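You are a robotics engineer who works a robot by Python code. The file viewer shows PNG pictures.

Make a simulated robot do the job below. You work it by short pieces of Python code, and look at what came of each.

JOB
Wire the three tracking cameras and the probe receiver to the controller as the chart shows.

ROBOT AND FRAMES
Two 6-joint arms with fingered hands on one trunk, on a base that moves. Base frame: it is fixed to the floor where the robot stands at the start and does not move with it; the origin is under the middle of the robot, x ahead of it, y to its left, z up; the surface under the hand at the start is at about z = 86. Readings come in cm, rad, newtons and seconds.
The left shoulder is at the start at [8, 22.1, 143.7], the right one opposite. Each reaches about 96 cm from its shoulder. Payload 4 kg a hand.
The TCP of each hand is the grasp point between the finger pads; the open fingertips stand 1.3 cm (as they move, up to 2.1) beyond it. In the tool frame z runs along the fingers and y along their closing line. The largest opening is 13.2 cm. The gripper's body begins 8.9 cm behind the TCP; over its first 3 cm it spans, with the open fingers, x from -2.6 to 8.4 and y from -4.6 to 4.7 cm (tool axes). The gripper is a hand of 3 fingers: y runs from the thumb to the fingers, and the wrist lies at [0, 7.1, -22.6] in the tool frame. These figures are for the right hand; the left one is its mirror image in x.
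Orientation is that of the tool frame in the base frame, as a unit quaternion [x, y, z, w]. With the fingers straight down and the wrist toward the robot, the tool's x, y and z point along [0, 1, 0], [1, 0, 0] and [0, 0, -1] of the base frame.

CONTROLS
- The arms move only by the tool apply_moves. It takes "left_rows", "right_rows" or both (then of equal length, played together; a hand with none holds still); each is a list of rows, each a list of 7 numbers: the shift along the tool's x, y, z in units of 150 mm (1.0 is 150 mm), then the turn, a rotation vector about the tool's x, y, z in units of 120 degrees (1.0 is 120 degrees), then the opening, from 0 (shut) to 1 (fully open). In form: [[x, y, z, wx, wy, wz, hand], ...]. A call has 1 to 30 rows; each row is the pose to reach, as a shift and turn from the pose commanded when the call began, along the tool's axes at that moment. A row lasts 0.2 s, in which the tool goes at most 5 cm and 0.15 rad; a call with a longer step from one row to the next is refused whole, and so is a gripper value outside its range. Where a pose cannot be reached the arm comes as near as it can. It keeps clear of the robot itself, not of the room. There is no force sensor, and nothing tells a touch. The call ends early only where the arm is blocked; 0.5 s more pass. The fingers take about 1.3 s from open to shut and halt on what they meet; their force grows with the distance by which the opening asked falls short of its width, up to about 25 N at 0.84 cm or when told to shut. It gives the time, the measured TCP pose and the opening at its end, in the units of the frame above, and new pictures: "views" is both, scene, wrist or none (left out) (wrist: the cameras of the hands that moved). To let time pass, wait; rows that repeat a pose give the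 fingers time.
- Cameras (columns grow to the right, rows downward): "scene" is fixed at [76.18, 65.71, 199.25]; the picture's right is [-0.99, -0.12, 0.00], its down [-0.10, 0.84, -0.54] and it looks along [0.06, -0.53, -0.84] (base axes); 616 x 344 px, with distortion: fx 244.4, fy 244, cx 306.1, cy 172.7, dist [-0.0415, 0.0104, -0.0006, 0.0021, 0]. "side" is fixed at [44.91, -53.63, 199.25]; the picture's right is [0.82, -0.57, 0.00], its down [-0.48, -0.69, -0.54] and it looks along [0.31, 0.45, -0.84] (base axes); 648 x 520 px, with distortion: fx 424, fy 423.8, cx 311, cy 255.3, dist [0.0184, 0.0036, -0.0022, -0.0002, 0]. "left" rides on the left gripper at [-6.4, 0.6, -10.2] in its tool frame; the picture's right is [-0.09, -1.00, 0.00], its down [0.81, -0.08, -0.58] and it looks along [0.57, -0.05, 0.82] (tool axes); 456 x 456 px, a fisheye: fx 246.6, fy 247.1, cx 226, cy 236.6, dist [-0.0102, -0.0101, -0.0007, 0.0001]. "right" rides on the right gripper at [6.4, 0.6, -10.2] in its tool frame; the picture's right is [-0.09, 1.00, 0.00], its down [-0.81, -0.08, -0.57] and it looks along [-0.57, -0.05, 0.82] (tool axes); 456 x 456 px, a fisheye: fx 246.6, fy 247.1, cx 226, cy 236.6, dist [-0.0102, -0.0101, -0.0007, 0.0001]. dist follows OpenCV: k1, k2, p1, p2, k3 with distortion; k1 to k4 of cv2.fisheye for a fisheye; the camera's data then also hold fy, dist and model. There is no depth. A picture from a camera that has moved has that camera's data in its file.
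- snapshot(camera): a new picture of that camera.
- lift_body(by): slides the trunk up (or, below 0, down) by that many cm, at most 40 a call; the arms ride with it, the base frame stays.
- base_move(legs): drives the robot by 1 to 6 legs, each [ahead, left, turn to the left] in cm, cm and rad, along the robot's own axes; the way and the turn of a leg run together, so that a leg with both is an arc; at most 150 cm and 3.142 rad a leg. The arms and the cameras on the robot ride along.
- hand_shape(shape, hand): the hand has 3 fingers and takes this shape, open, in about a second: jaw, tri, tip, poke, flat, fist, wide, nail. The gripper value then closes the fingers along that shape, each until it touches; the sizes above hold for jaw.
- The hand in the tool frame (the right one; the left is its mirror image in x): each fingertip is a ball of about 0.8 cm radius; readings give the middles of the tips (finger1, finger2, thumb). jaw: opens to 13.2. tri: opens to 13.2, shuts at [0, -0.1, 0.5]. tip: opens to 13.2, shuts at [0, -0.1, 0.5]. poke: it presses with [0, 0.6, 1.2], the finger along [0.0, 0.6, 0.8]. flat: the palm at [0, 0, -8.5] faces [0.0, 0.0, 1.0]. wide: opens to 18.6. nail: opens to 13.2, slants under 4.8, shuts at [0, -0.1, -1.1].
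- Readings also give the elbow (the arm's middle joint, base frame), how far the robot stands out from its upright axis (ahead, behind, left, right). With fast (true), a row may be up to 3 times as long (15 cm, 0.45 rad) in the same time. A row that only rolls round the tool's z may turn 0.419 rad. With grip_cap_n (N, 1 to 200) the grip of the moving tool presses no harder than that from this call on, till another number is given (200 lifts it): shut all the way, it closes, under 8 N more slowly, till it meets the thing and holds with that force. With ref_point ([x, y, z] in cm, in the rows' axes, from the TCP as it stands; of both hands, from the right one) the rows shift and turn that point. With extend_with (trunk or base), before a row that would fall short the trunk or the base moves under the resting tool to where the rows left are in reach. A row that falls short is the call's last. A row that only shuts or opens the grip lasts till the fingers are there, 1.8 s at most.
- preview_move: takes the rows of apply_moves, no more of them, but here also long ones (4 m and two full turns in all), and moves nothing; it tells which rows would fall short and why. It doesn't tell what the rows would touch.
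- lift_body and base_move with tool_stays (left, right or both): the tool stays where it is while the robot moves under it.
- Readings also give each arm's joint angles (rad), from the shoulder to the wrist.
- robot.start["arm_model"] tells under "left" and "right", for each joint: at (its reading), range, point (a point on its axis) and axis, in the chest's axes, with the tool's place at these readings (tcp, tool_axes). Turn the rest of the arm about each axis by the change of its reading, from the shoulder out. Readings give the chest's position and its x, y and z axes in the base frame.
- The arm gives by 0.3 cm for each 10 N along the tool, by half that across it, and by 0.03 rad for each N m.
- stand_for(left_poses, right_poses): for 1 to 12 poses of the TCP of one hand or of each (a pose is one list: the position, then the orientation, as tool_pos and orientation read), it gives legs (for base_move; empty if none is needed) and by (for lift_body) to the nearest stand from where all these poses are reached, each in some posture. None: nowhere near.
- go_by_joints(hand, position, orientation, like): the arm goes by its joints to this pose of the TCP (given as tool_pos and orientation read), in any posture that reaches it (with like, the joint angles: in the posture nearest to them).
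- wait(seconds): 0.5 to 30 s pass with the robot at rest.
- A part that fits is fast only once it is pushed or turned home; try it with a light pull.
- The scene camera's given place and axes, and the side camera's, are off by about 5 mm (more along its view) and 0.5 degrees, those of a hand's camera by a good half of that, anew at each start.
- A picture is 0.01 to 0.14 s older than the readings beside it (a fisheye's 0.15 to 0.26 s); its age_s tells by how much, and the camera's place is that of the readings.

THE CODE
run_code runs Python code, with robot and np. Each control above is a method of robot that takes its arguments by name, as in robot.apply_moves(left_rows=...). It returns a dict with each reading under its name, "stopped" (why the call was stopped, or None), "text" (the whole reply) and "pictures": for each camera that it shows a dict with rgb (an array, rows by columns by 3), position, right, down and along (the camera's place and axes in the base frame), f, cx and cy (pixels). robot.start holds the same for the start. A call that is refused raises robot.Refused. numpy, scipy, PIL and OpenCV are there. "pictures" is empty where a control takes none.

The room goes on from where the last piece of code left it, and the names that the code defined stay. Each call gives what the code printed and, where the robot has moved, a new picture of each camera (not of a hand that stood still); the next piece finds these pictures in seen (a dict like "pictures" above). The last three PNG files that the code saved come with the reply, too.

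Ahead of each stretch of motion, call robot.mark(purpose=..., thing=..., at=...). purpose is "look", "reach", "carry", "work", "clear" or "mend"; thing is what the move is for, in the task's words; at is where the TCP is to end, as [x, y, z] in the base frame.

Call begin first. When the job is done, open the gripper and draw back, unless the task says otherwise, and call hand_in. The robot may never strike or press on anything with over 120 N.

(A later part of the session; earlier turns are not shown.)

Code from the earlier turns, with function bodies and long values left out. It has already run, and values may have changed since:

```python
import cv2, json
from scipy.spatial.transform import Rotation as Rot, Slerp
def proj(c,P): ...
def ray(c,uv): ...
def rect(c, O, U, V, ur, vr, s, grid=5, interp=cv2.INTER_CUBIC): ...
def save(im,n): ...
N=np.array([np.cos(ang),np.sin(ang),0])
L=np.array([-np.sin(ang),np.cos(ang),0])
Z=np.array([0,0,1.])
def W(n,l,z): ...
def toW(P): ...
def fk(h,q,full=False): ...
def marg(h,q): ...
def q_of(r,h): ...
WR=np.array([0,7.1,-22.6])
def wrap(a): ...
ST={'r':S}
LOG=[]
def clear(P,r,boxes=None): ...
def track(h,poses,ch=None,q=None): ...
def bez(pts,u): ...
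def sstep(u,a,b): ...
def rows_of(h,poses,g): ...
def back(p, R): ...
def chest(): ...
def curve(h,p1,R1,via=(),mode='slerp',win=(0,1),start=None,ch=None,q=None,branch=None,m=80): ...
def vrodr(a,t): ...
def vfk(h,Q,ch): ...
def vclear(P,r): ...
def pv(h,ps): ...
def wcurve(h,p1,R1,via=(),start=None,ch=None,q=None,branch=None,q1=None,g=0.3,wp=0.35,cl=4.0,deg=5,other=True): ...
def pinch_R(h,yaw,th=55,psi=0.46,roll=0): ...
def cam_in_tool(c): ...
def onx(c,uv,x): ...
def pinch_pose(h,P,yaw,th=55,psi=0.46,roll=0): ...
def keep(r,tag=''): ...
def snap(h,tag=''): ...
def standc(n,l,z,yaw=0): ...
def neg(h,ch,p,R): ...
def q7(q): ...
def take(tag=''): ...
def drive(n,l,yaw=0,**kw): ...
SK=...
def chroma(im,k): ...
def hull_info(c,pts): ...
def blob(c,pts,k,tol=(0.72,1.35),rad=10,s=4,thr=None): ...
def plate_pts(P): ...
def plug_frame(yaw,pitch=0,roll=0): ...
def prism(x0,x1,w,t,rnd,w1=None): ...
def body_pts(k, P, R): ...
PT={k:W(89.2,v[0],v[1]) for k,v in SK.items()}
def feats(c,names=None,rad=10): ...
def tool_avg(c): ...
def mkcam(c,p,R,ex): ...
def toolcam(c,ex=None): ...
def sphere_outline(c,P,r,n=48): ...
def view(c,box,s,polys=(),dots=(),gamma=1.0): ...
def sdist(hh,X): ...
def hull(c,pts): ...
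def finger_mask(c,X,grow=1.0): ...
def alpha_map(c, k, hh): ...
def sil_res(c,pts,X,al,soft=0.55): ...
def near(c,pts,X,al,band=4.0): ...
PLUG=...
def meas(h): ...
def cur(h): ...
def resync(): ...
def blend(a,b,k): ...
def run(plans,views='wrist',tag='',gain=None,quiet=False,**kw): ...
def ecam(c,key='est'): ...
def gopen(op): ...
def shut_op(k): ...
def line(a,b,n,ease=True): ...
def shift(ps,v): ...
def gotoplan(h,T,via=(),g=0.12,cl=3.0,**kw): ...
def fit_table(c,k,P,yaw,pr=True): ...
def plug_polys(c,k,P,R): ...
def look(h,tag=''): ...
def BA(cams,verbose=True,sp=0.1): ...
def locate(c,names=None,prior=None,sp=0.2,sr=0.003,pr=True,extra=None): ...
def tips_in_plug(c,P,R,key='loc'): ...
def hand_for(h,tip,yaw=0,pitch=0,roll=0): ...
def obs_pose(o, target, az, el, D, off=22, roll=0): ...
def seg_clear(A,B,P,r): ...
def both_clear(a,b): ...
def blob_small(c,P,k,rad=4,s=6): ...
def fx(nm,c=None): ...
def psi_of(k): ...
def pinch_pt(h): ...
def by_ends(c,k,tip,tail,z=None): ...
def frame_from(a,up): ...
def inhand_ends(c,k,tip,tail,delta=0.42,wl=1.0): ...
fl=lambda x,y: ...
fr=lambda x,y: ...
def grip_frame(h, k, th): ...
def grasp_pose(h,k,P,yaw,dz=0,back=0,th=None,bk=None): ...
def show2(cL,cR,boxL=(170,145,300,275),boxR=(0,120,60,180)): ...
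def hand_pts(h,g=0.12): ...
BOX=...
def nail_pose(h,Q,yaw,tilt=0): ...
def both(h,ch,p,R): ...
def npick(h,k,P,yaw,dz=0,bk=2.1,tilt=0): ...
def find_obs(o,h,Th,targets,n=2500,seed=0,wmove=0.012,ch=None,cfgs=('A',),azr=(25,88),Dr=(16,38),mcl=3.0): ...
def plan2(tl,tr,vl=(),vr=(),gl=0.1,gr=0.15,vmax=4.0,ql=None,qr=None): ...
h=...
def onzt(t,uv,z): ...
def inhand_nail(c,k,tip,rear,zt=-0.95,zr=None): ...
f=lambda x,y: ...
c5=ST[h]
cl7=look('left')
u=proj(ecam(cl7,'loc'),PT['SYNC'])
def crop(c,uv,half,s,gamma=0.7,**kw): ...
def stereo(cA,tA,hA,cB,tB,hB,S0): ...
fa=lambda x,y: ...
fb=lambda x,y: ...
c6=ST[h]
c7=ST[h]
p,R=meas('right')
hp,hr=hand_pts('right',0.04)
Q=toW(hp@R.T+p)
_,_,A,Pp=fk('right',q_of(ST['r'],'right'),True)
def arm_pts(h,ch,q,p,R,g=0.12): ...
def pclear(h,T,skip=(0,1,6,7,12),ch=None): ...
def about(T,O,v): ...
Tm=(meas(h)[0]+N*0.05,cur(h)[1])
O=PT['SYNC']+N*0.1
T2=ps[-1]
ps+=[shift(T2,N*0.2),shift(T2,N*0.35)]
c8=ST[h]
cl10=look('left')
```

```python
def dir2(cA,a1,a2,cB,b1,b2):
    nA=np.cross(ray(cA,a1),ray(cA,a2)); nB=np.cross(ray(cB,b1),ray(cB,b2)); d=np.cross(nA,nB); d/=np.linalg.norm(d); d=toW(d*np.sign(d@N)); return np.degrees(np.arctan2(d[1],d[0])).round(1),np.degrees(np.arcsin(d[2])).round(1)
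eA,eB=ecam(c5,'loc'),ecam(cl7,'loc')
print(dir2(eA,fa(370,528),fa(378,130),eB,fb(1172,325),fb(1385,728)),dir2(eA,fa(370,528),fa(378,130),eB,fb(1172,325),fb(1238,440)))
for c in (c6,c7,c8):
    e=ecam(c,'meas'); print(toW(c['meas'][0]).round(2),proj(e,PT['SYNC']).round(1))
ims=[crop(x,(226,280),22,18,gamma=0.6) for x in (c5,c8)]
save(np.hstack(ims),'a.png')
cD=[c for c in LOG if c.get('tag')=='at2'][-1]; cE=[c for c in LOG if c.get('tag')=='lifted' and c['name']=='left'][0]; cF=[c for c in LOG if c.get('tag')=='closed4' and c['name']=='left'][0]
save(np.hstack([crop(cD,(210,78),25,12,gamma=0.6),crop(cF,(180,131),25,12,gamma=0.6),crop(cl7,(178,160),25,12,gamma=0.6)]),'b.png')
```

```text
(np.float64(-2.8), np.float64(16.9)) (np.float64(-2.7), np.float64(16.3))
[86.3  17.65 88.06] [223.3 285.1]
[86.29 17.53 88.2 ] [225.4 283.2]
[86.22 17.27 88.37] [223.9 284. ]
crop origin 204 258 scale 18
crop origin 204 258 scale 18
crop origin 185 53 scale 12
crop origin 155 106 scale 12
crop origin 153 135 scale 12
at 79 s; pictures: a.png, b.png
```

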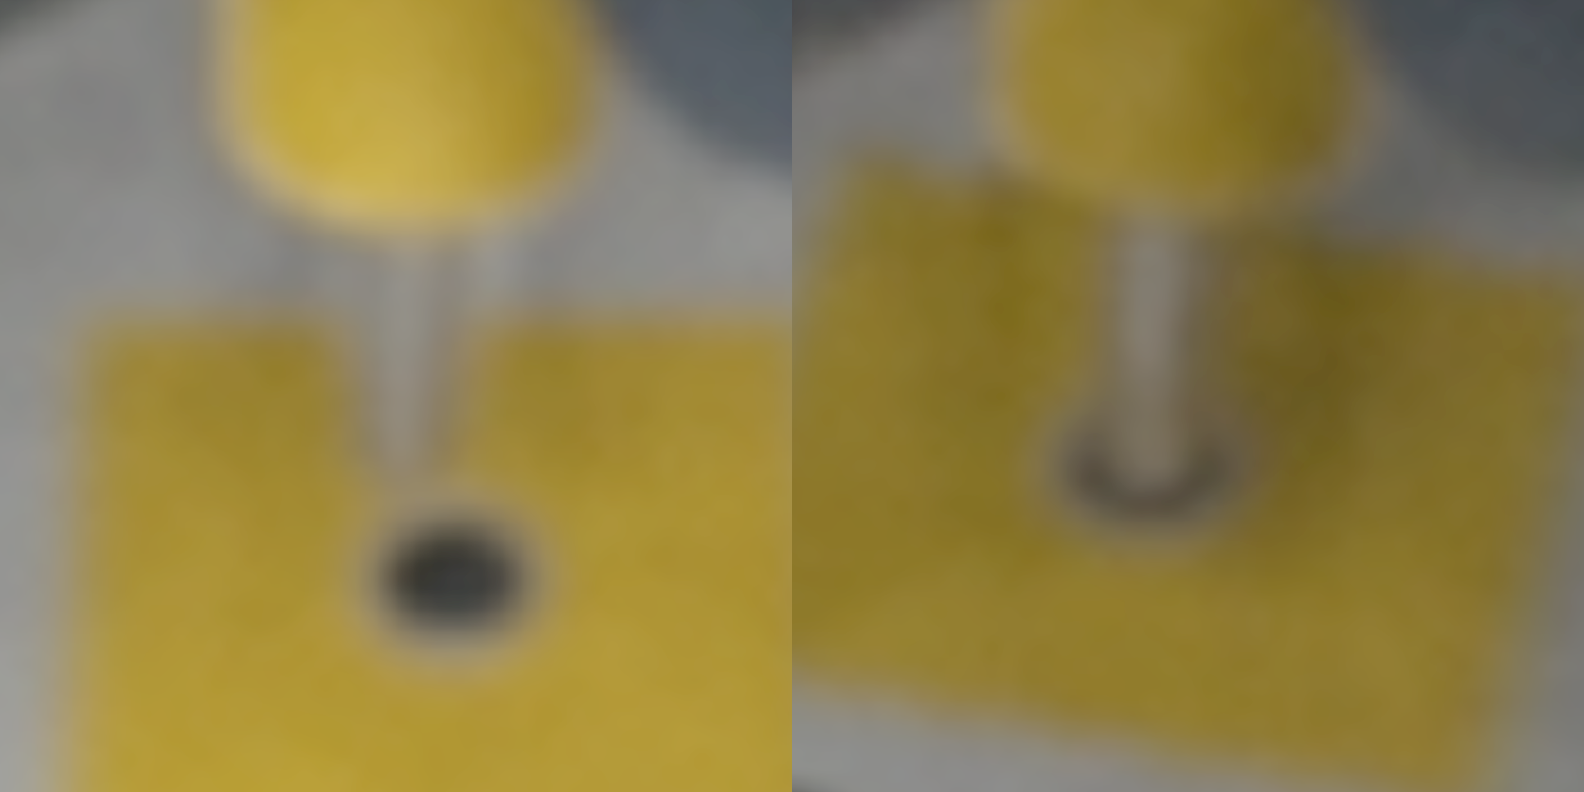

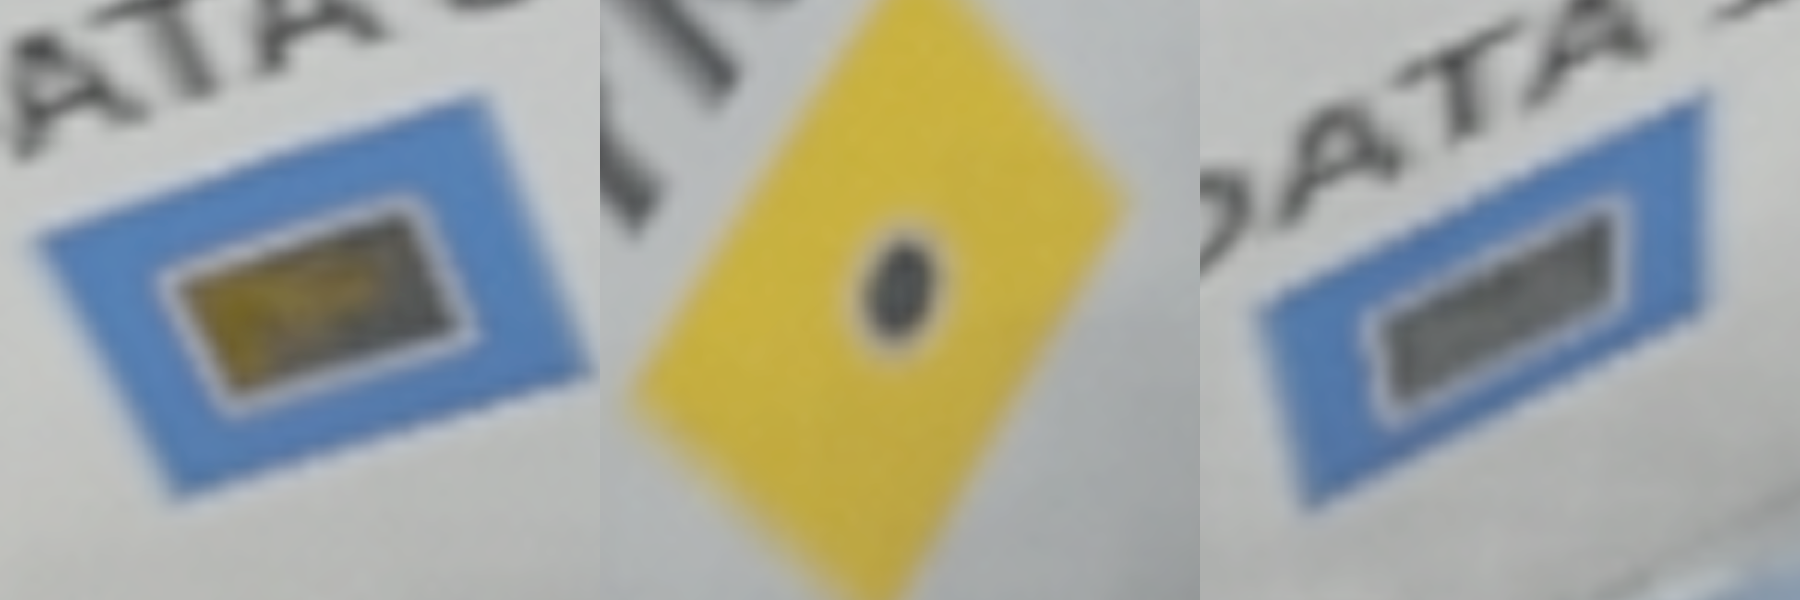

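```python
def plug_at(tip,yaw,pitch,k='Y',roll=0):
    R=plug_frame(yaw,pitch,roll); d=PLUG[k]; return tip-R[:,0]*(d['pin']+d['Lb']/2),R
def loc_hole(c,uv,key='SYNC'):
    c['loc']=c['meas']; locate(c,[k for k in SK if k!=key],prior=c['meas'],extra={key:np.array(uv,float)},sp=0.1); return ecam(c,'loc')
ims=[]
e5=ecam(c5,'loc'); ims.append(view(e5,(200,200,256,296),8,plug_polys(e5,'Y',*plug_at(PT['SYNC']+W(-0.85,-0.12,0.1),-2.8,16.5)),gamma=0.55))
e8=loc_hole(c8,(204+(1147-792)/18,258+468/18))
for pt in (4,10,16): ims.append(view(e8,(200,200,256,296),8,plug_polys(e8,'Y',*plug_at(PT['SYNC']+N*0.1,-2,pt)),gamma=0.55))
save(np.hstack(ims),'a.png')
```

```text
locate: shift [-0.05  0.02  0.04] sd [0.04 0.02 0.03] rot [-0.1  -0.01  0.02] {'PROBE': 0.1, 'SYNC': 0.1}
at 79 s; pictures: a.png
```

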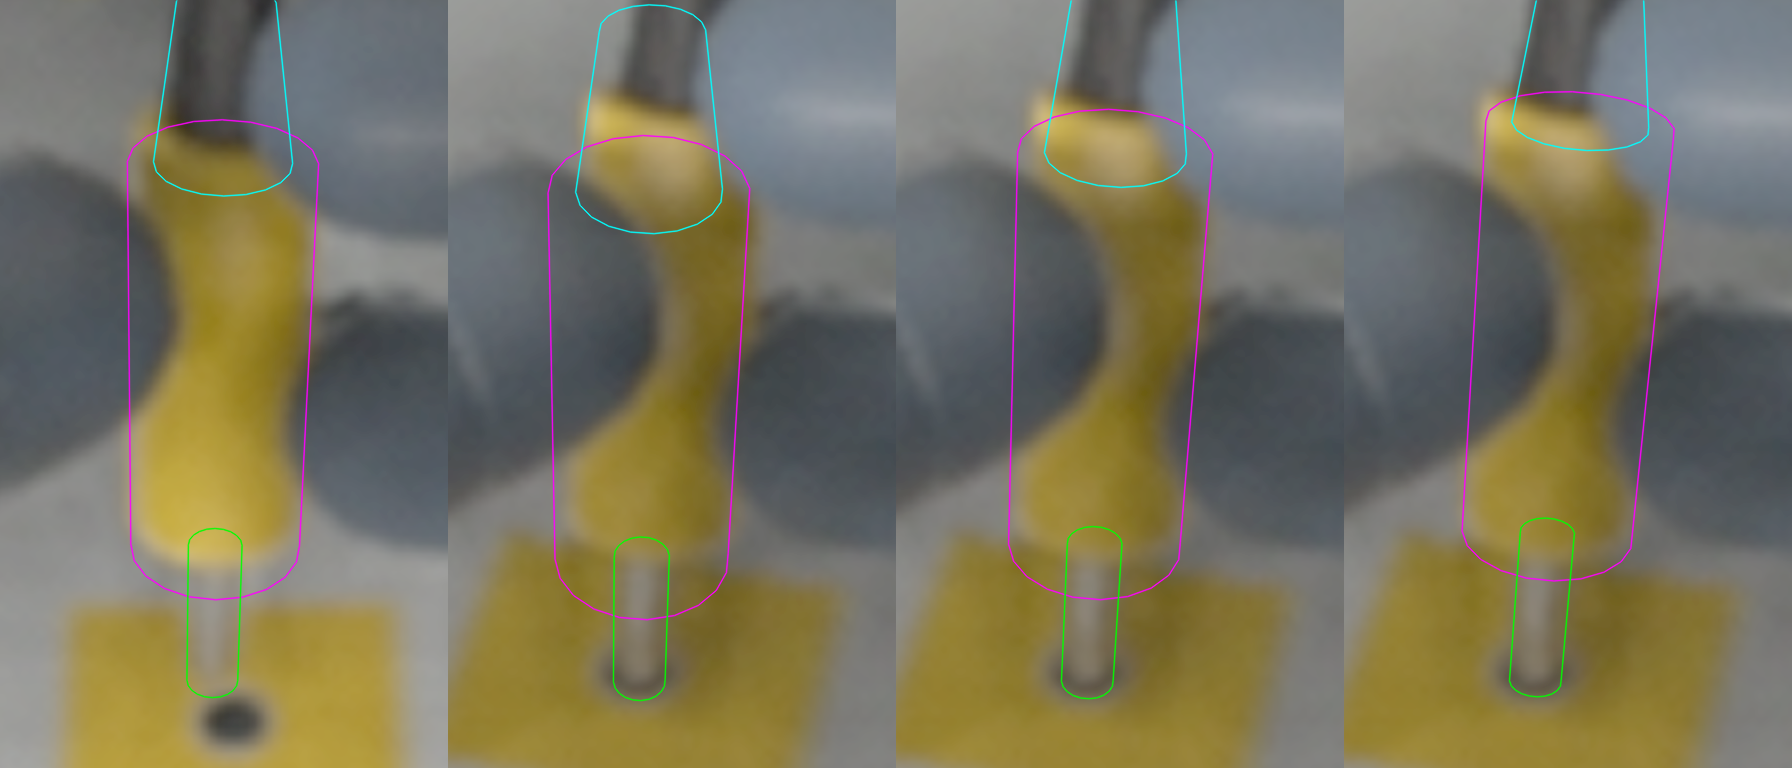

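```python
Tb=(c8['loc'][0]+W(0.17,0.0,0),cur(h)[1]); print(toW(Tb[0]),toW(cur(h)[0]))
ps=[shift(Tb,Z*z) for z in (0.1,0.1,0.25,0.4,0.55,0.65)]
r=run({h:(ps,None)},tag='level',grip_cap_n=5); c9=ST[h]
save(np.hstack([view(x,(196,196,262,302),7,gamma=0.55) for x in (c8,c9)]),'a.png')
```

```text
[86.34491825 17.28288041 88.41353938] [86.65955007 17.24283531 88.53984137]
right W [86.08 17.44 88.86] err [-0.26  0.16 -0.21] [0.2 0.2 0.2] open 0.3 [[1.15, 0.94, -1.18], [-1.17, 0.93, -1.03], [-0.06, -0.99, -1.22]] t 80.3
at 80 s; pictures: scene, right, side, a.png
```

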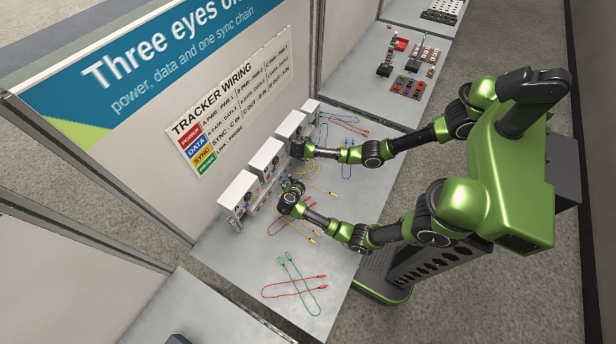

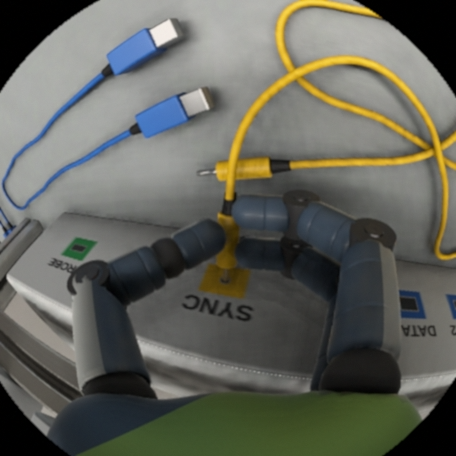

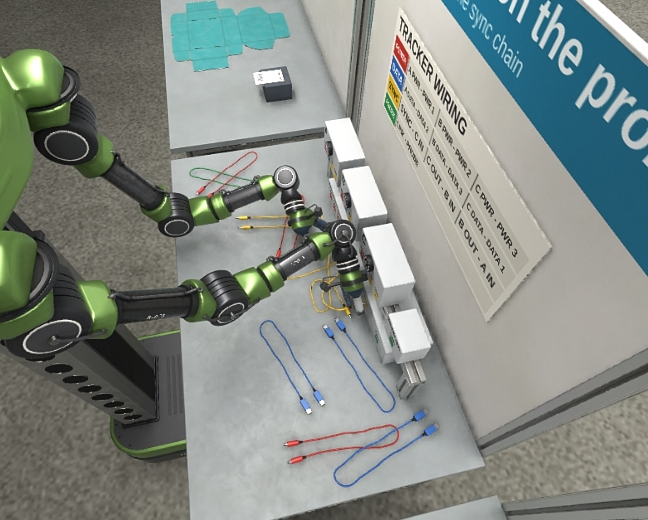

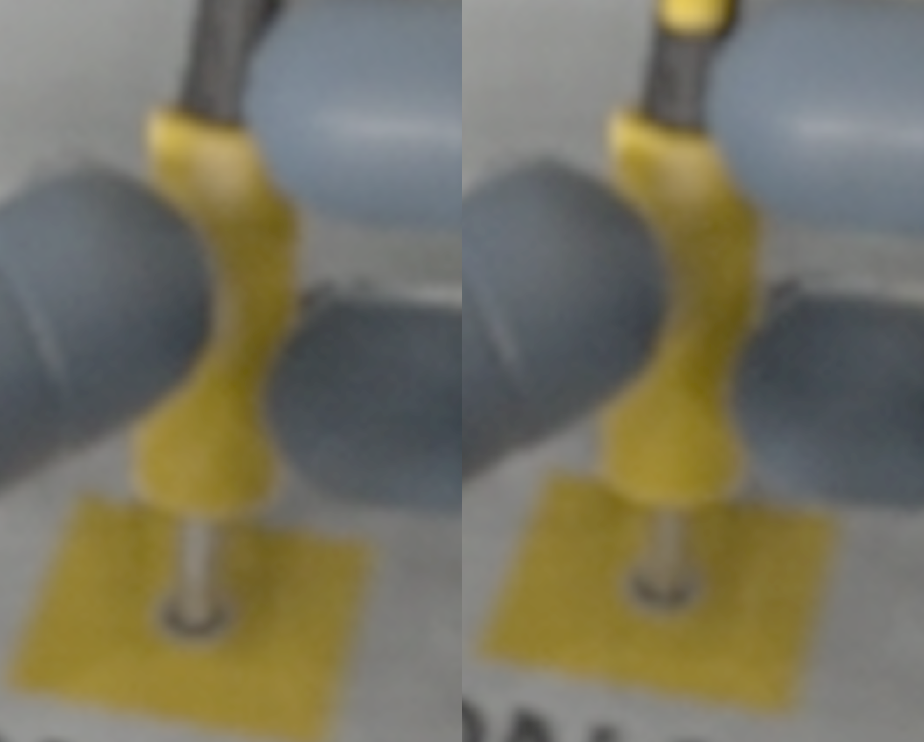

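```python
import inspect, time
cR=look('right'); cL=look('left'); cS=snap('side')
save(np.hstack([cR['rgb'],cL['rgb']]),'a.png')
uv=proj(ecam(cR),PT['SYNC']); uvL=proj(ecam(cL),PT['SYNC']); print(uv,uvL)
save(np.hstack([crop(cR,uv,70,6),crop(cL,uvL,35,12)]),'b.png'); save(cS['rgb'],'c.png')
```

```text
[226.75712781 272.9317339 ] [366.29990774  89.27874736]
crop origin 157 203 scale 6
crop origin 331 54 scale 12
at 80 s; pictures: a.png, b.png, c.png
```

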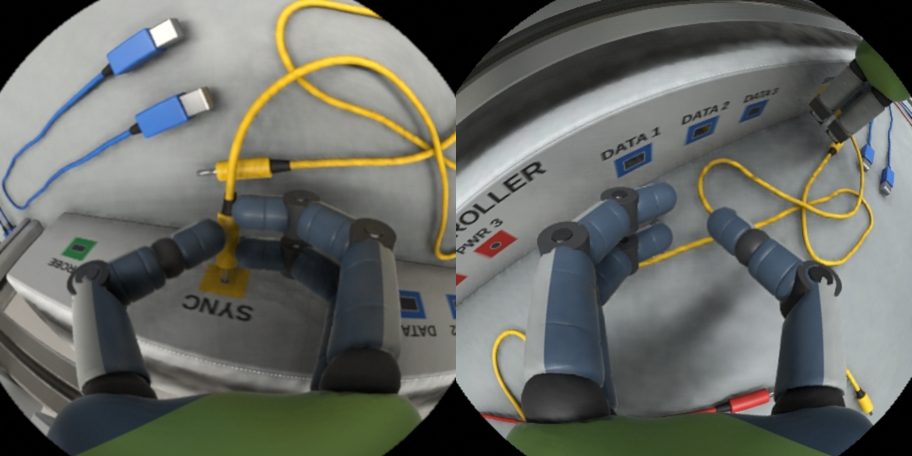

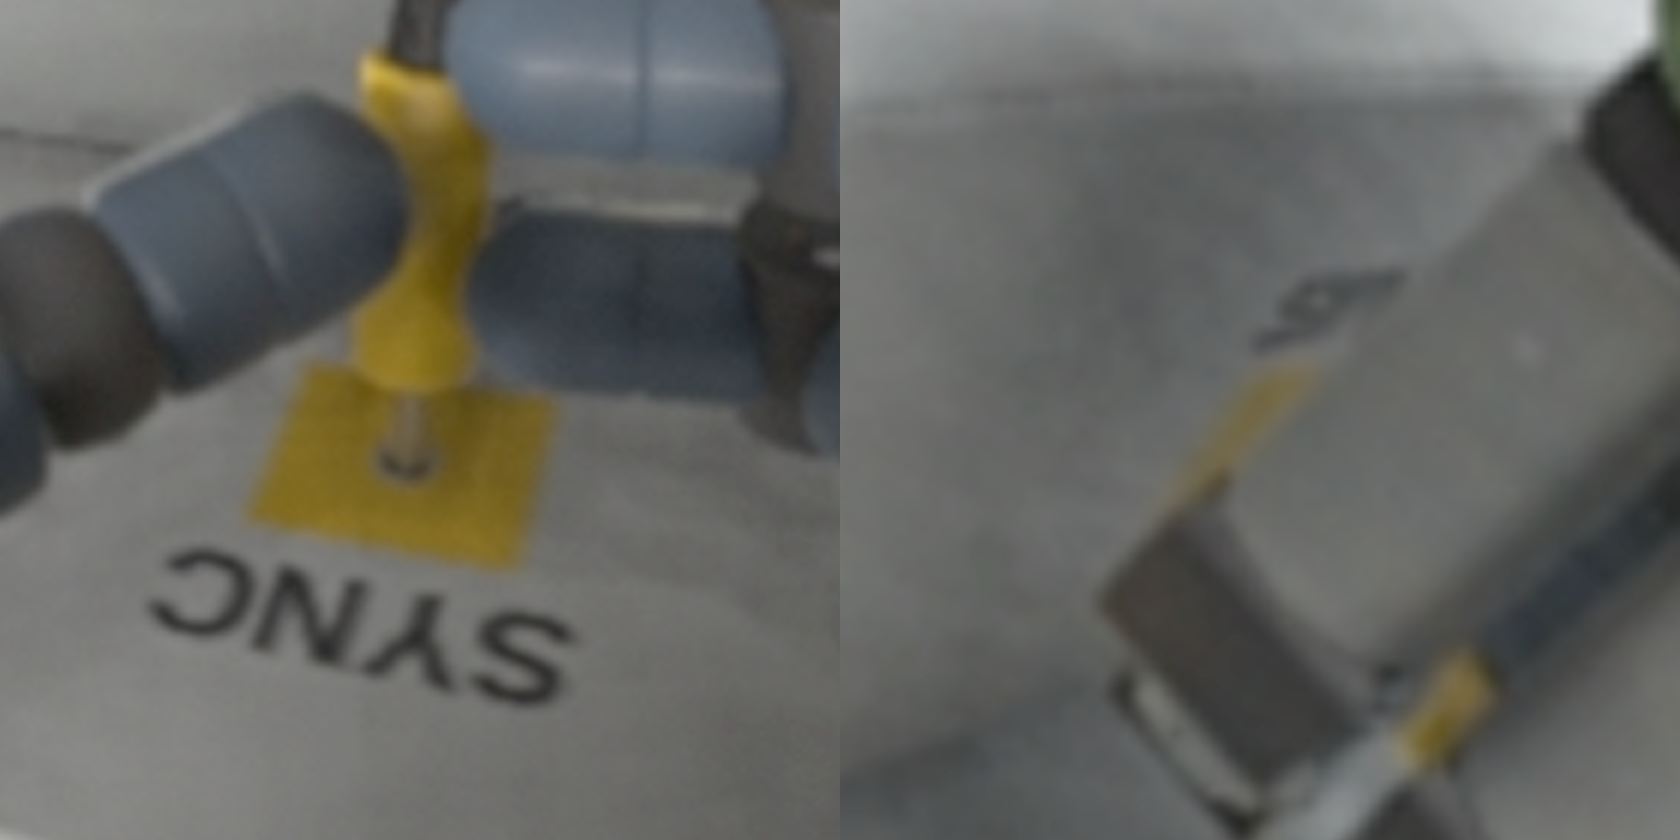

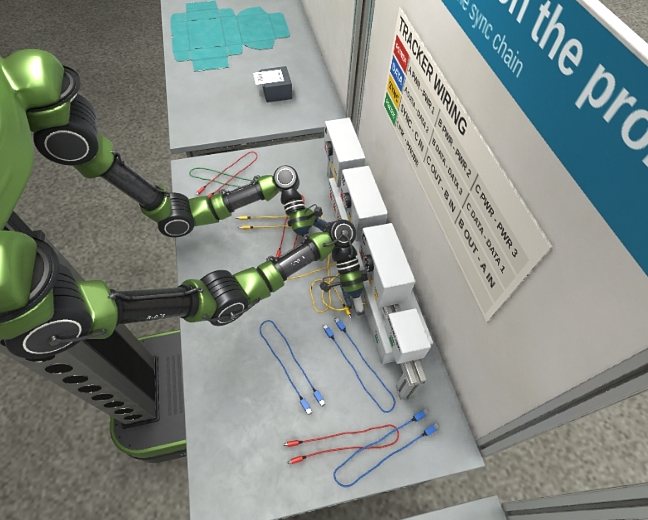

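```python
T0=cur('right'); T1=shift(T0,W(0.6,0,0)); print(pclear('right',T0),pclear('right',T1))
robot.mark(purpose='work',thing='yellow sync plug into SYNC',at=T1[0].tolist())
r=run({'right':(line(T0,T1,4,False),0)},tag='push',grip_cap_n=7)
c=ST['right']; save(np.hstack([crop(cR,uv,70,6),crop(c,uv,70,6)]),'b.png')
```

```text
(0.9, 4, 23, np.float64(0.2)) (0.3, 1, 22, np.float64(0.21))
right W [86.22 17.36 88.84] err [-0.72  0.07 -0.22] [0.1 0.4 0.1] open 0.3 [[1.15, 0.94, -1.18], [-1.25, 0.85, -1.05], [-0.06, -0.99, -1.22]] t 81.2
crop origin 157 203 scale 6
crop origin 157 203 scale 6
at 81 s; pictures: scene, side, b.png
```

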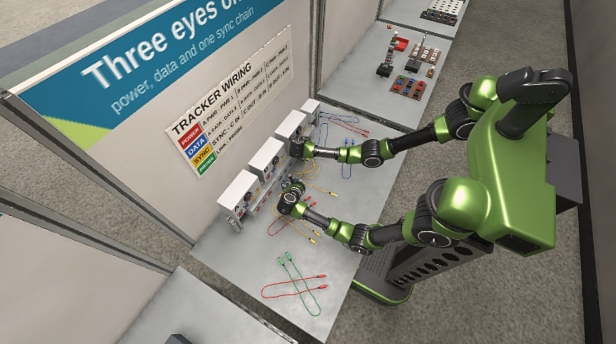

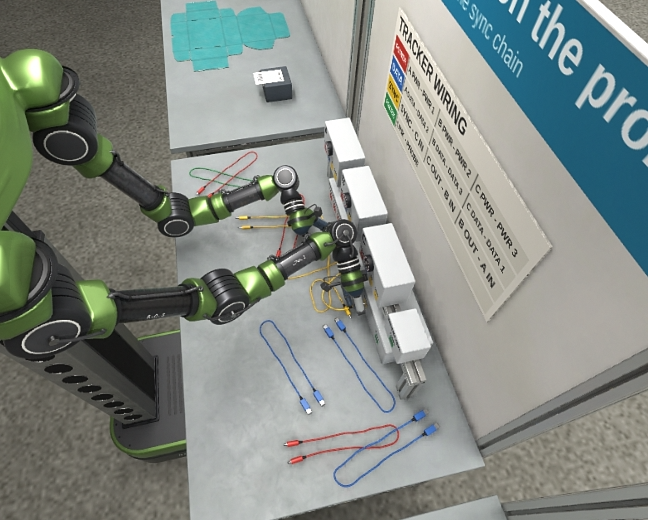

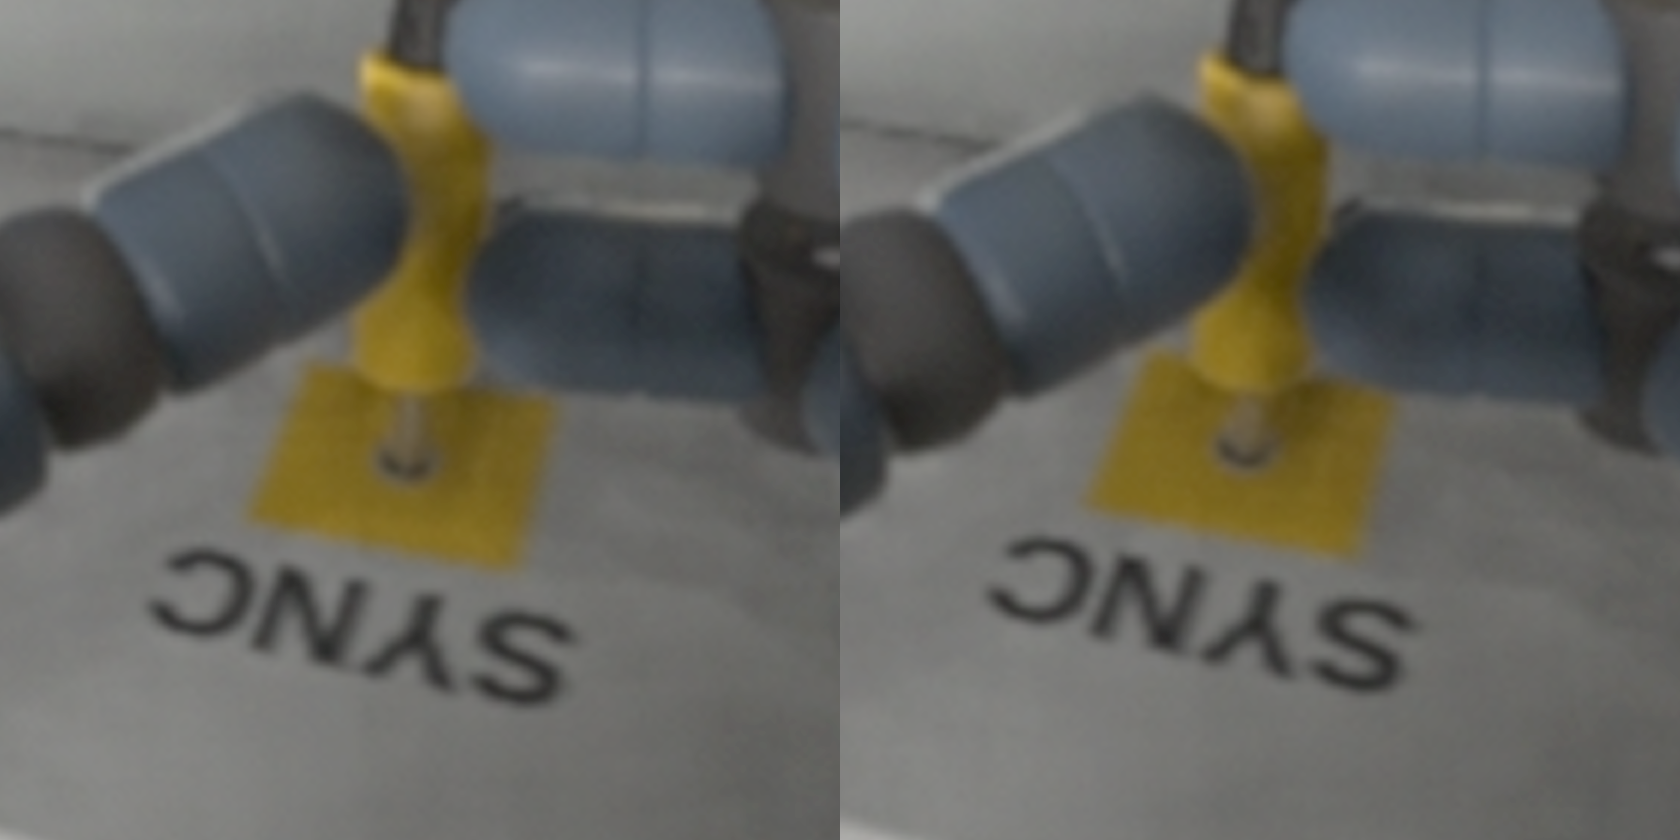

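```python
take('push')
cs=fx('side'); cc=fx('scene'); p,R=meas('right')
Pw=p+R@np.array([0,3,-17])
a=crop(cs,proj(cs,Pw),50,9); b=crop(cc,proj(cc,Pw),30,15)
save(np.hstack([a,b]),'a.png')
d=np.abs(c['rgb'].astype(int)-cR['rgb'].astype(int)).sum(2); 
x0,y0=157,183
save(np.hstack([cv2.resize(np.clip(d[y0:y0+140,x0:x0+140]*3,0,255).astype(np.uint8),None,fx=6,fy=6,interpolation=cv2.INTER_CUBIC)]),'b.png')
cL2=look('left'); save(view(cL2,(256,0,456,200),4,gamma=0.6),'c.png')
print(ST['r']['text'])
```

```text
crop origin 296 208 scale 9
crop origin 271 116 scale 15
time_s: 81.2
left_tool_pos: [91.96, 3.6, 91.4]
left_orientation: [0.435, 0.79, -0.229, 0.368]
left_opening: 1.58
left_shape: tip
left_fingertips: [[-1.29, 1.56, 0.48], [1.22, 1.57, 0.42], [0.12, -1.69, 0.39]]
left_joint angles: [0.091, 0.274, 0.0, 1.525, 1.108, -1.663, 0.716]
left_elbow: [56.52, 32.73, 101.25]
right_tool_pos: [86.45, -16.75, 88.84]
right_orientation: [0.154, 0.979, -0.13, 0.02]
right_opening: 0.3
right_shape: nail
right_fingertips: [[1.15, 0.94, -1.18], [-1.25, 0.85, -1.05], [-0.06, -0.99, -1.22]]
right_joint angles: [-0.386, 0.726, 0.0, 0.902, -0.948, -1.799, -1.379]
right_elbow: [54.16, -4.38, 110.86]
right joints allow a turn about the tool's z of: [1.047, -1.571]
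trunk travel left (down, up): [-61.5, 22.5]
robot x, y, heading: [27.35, 19.6, -0.397]
stands out: [71.1, 29.0, 31.8, 31.3]
chest position: [27.68, 19.46, 136.23]
chest axes: [[0.9239, -0.3826, -0.0011], [0.3826, 0.9239, -0.0007], [0.0013, 0.0002, 1.0]]
at 81 s; pictures: a.png, b.png, c.png
```

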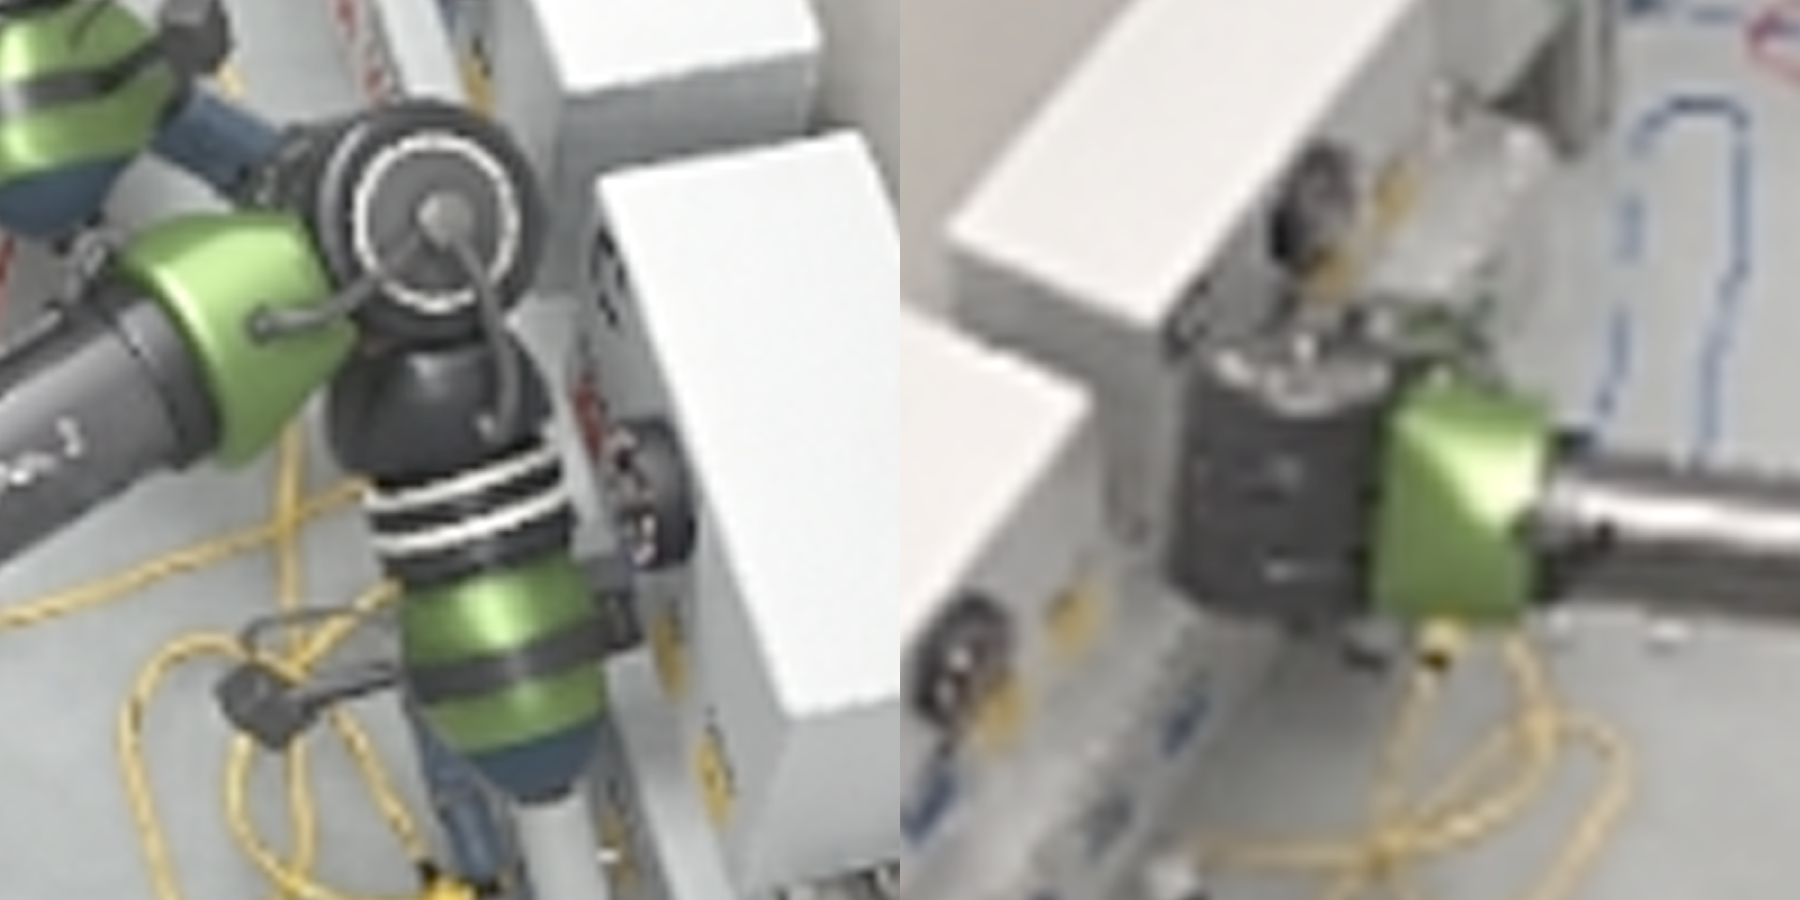

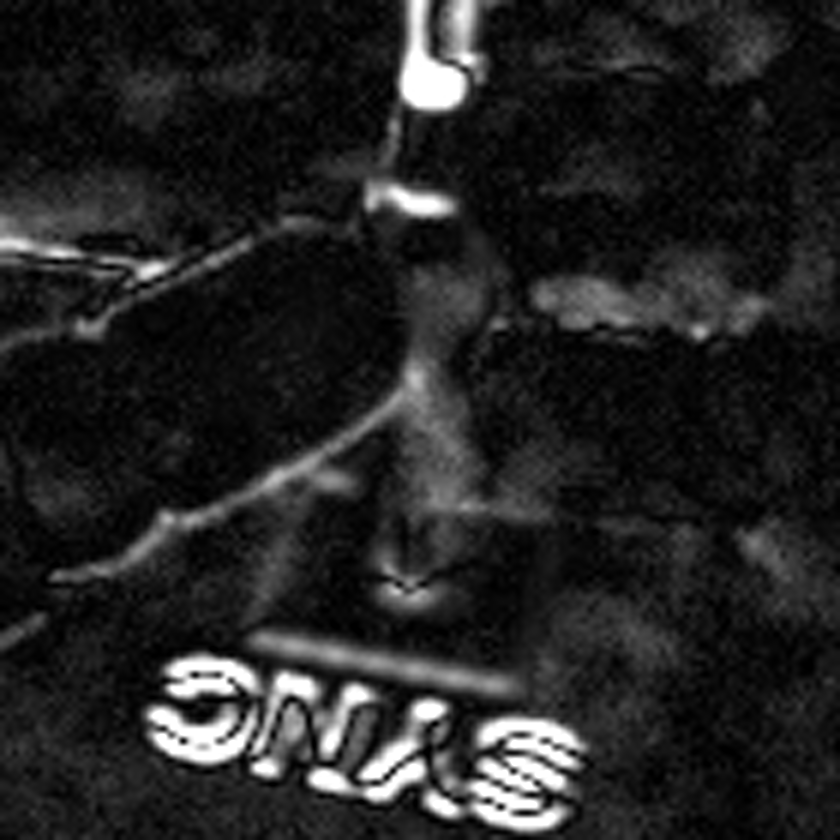

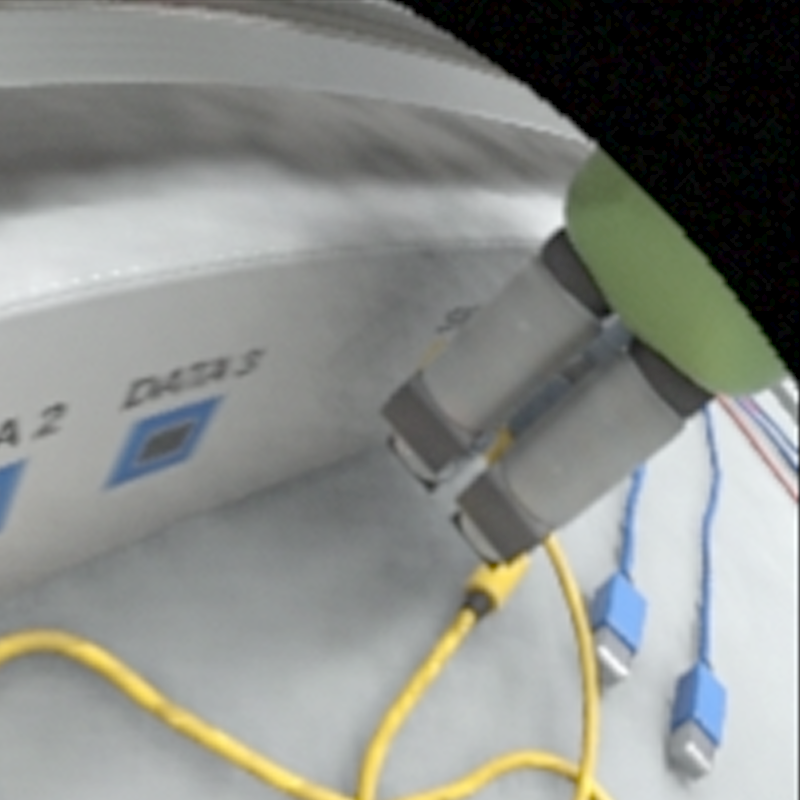

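```python
p,R=meas('right')
im=rect(cs,p+R@np.array([0,0.6,0]),R[:,0],-R[:,2],(-9,10),(-2,28),30,grid=2)
im2=rect(cs,p+R@np.array([0,-1,0]),R[:,0],-R[:,2],(-9,10),(-2,28),30,grid=2)
save(np.hstack([im,im2]),'a.png')
for pt in ([-2.8,0.6,-12],[-4,0.6,-13],[-5,0.6,-13],[-3.5,2.9,-17.5],[-4.1,7.1,-22.6]): print(pt,toW(p+R@np.array(pt)).round(2))
print([ (c_.get('tag'),c_['name']) for c_ in LOG if c_['name'] in('side','scene')][-12:])
```

```text
[-2.8, 0.6, -12] [ 87.89  21.08 100.5 ]
[-4, 0.6, -13] [ 88.99  21.43 101.56]
[-5, 0.6, -13] [ 89.98  21.51 101.64]
[-3.5, 2.9, -17.5] [ 87.9   24.69 105.29]
[-4.1, 7.1, -22.6] [ 87.72  30.04 109.22]
[(None, 'side'), (None, 'scene'), (None, 'side'), (None, 'scene'), (None, 'side'), (None, 'scene'), (None, 'side'), (None, 'scene'), (None, 'side'), (None, 'side'), (None, 'scene'), (None, 'side')]
at 81 s; pictures: a.png
```

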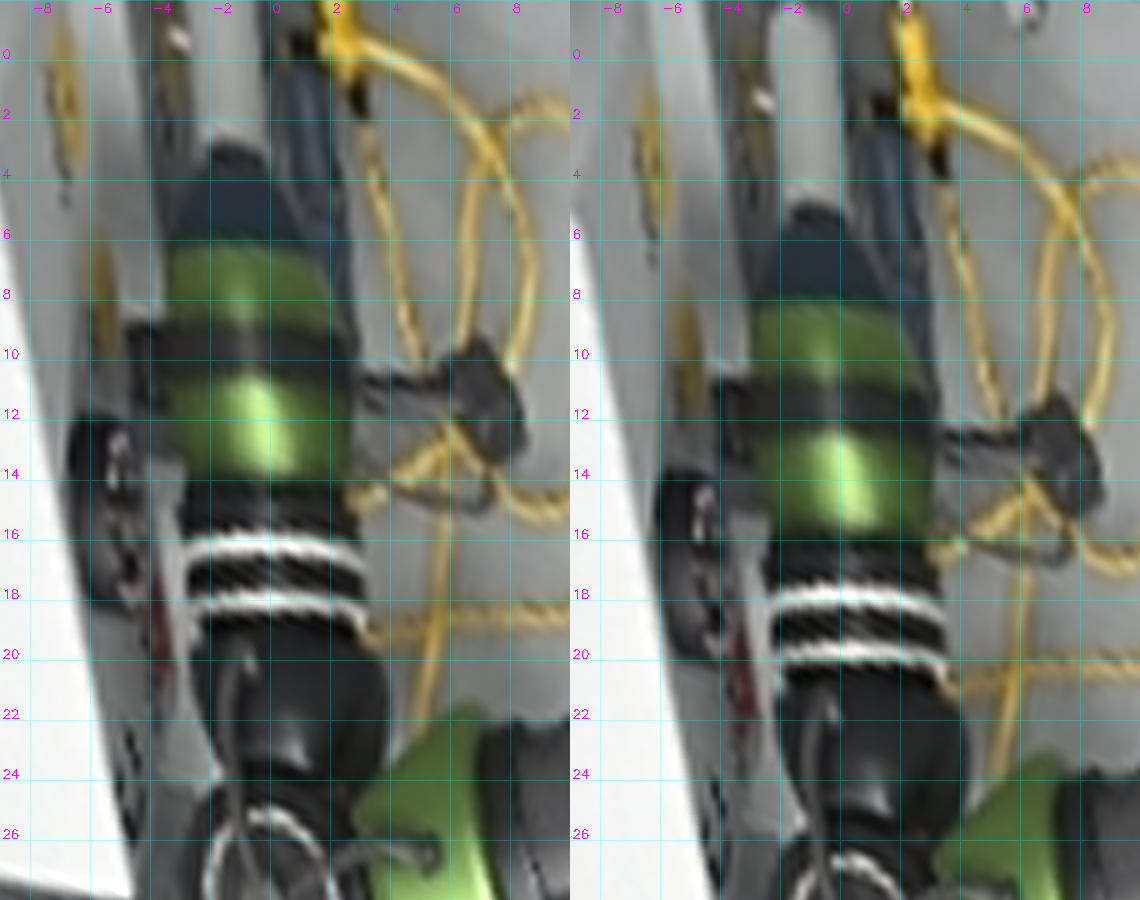

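```python
_hp=hand_pts
def hand_pts(h,g=0.12):
    P,r=_hp(h,g); s=1 if h=='right' else -1
    ex=np.array([[-3.45*s,y,z] for y in(-0.6,1.8) for z in(-12.0,-13.0)])
    return np.vstack([P[:-1],ex,P[-1:]]),np.r_[r[:-1],[0.9]*4,r[-1:]]
Tm=meas('right'); print('now',pclear('right',Tm))
T0=cur('right'); Ta=(Tm[0]+W(0.45,-0.05,0.2),T0[1]); O=Ta[0]+Ta[1]@np.array([0,0,-0.85]); T1=about(Ta,O,-4.5*L)
print(pclear('right',T1),toW(T1[0]).round(2))
robot.mark(purpose='work',thing='yellow sync plug into SYNC',at=T1[0].tolist())
r=run({'right':(line(T0,T1,4,False),0)},tag='push',grip_cap_n=7)
c2=ST['right']; save(np.hstack([crop(c,uv,70,6),crop(c2,uv,70,6)]),'b.png')
```

```text
now (-0.3, 1, 24, np.float64(0.2))
(0.2, 1, 24, np.float64(0.22)) [86.84 17.31 89.05]
right W [86.23 17.35 88.8 ] err [-0.62  0.04 -0.25] [-0.1  0.7  0.1] open 0.23 [[1.16, 1.01, -0.97], [-1.2, 1.03, -0.97], [-0.02, -0.98, -1.27]] t 82.4
crop origin 157 203 scale 6
crop origin 157 203 scale 6
at 82 s; pictures: scene, right, side, b.png
```

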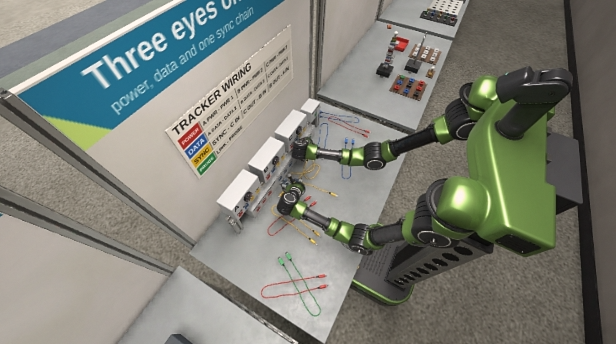

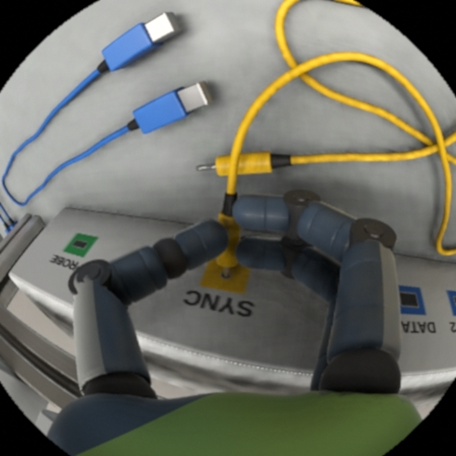

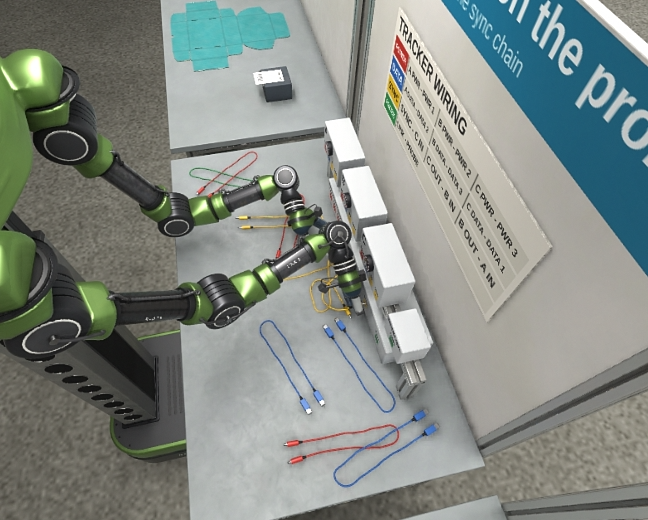

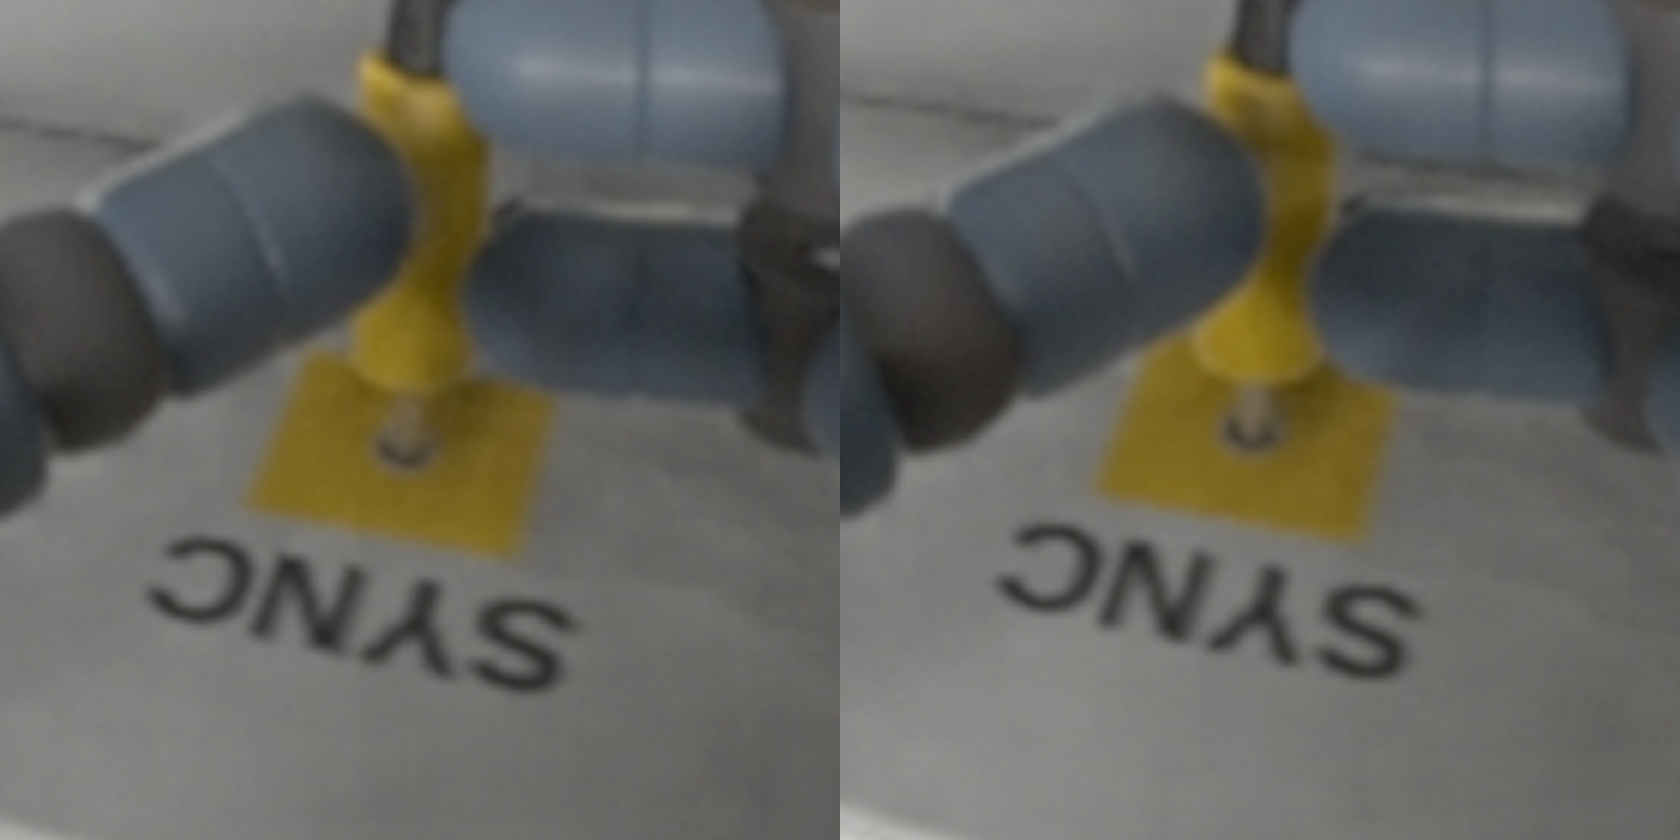

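```python
c2=ST['right']; e=loc_hole(c2,(157+(1251-840)/6,203+428/6))
S=PT['SYNC']
ax=np.array([S-N*t for t in np.linspace(0,5.2,14)])
pl=[(proj(e,ax),(255,0,0))]
P,Rp=plug_at(S,0,0)
a=crop(c2,(227,243),48,12,gamma=0.6); b=crop(c2,(227,243),48,12,gamma=0.6,polys=pl+plug_polys(e,'Y',P,Rp))
save(np.hstack([a,b]),'a.png')
cL=look('left'); locate(cL); eL=ecam(cL,'loc')
a=crop(cL,(378,108),40,14,gamma=0.6); b=crop(cL,(378,108),40,14,gamma=0.6,polys=plug_polys(eL,'Y',P,Rp))
save(np.hstack([a,b]),'b.png'); print(toW(eL['position']),toW(e['position']), toW(c2['loc'][0]))
```

```text
locate: shift [ 0.06 -0.    0.05] sd [0.04 0.02 0.03] rot [ 0.02 -0.   -0.  ] {'PROBE': 0.0, 'SYNC': 0.1}
crop origin 179 195 scale 12
crop origin 179 195 scale 12
locate: shift [-0.02  0.14  0.03] sd [0.02 0.02 0.02] rot [-0.15  0.16  0.36] {'P3': 0.1, 'D1': 0.2, 'D2': 0.2, 'D3': 0.1, 'R2a': 4.5, 'Y3a': 2.2}
crop origin 338 68 scale 14
crop origin 338 68 scale 14
[ 81.57916505  41.60991505 102.4741644 ] [78.2384027  19.82482992 97.62902292] [86.28521813 17.34557859 88.84781925]
at 82 s; pictures: none, as the robot has not moved
```

View a.png

```text
The path a.png is not an absolute path, it should start with `/`. Maybe you meant /a.png?
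```

```python
import os; print(os.getcwd())
a=crop(c2,(227,243),48,9,gamma=0.6); b=crop(c2,(227,243),48,9,gamma=0.6,polys=pl+plug_polys(e,'Y',P,Rp))
save(np.hstack([a,b]),'d1.png')
a=crop(cL,(378,108),40,11,gamma=0.6); b=crop(cL,(378,108),40,11,gamma=0.6,polys=plug_polys(eL,'Y',P,Rp))
save(np.hstack([a,b]),'d2.png')
```

```text
/workdir/runs/start0
crop origin 179 195 scale 9
crop origin 179 195 scale 9
crop origin 338 68 scale 11
crop origin 338 68 scale 11
at 82 s; pictures: d1.png, d2.png
```

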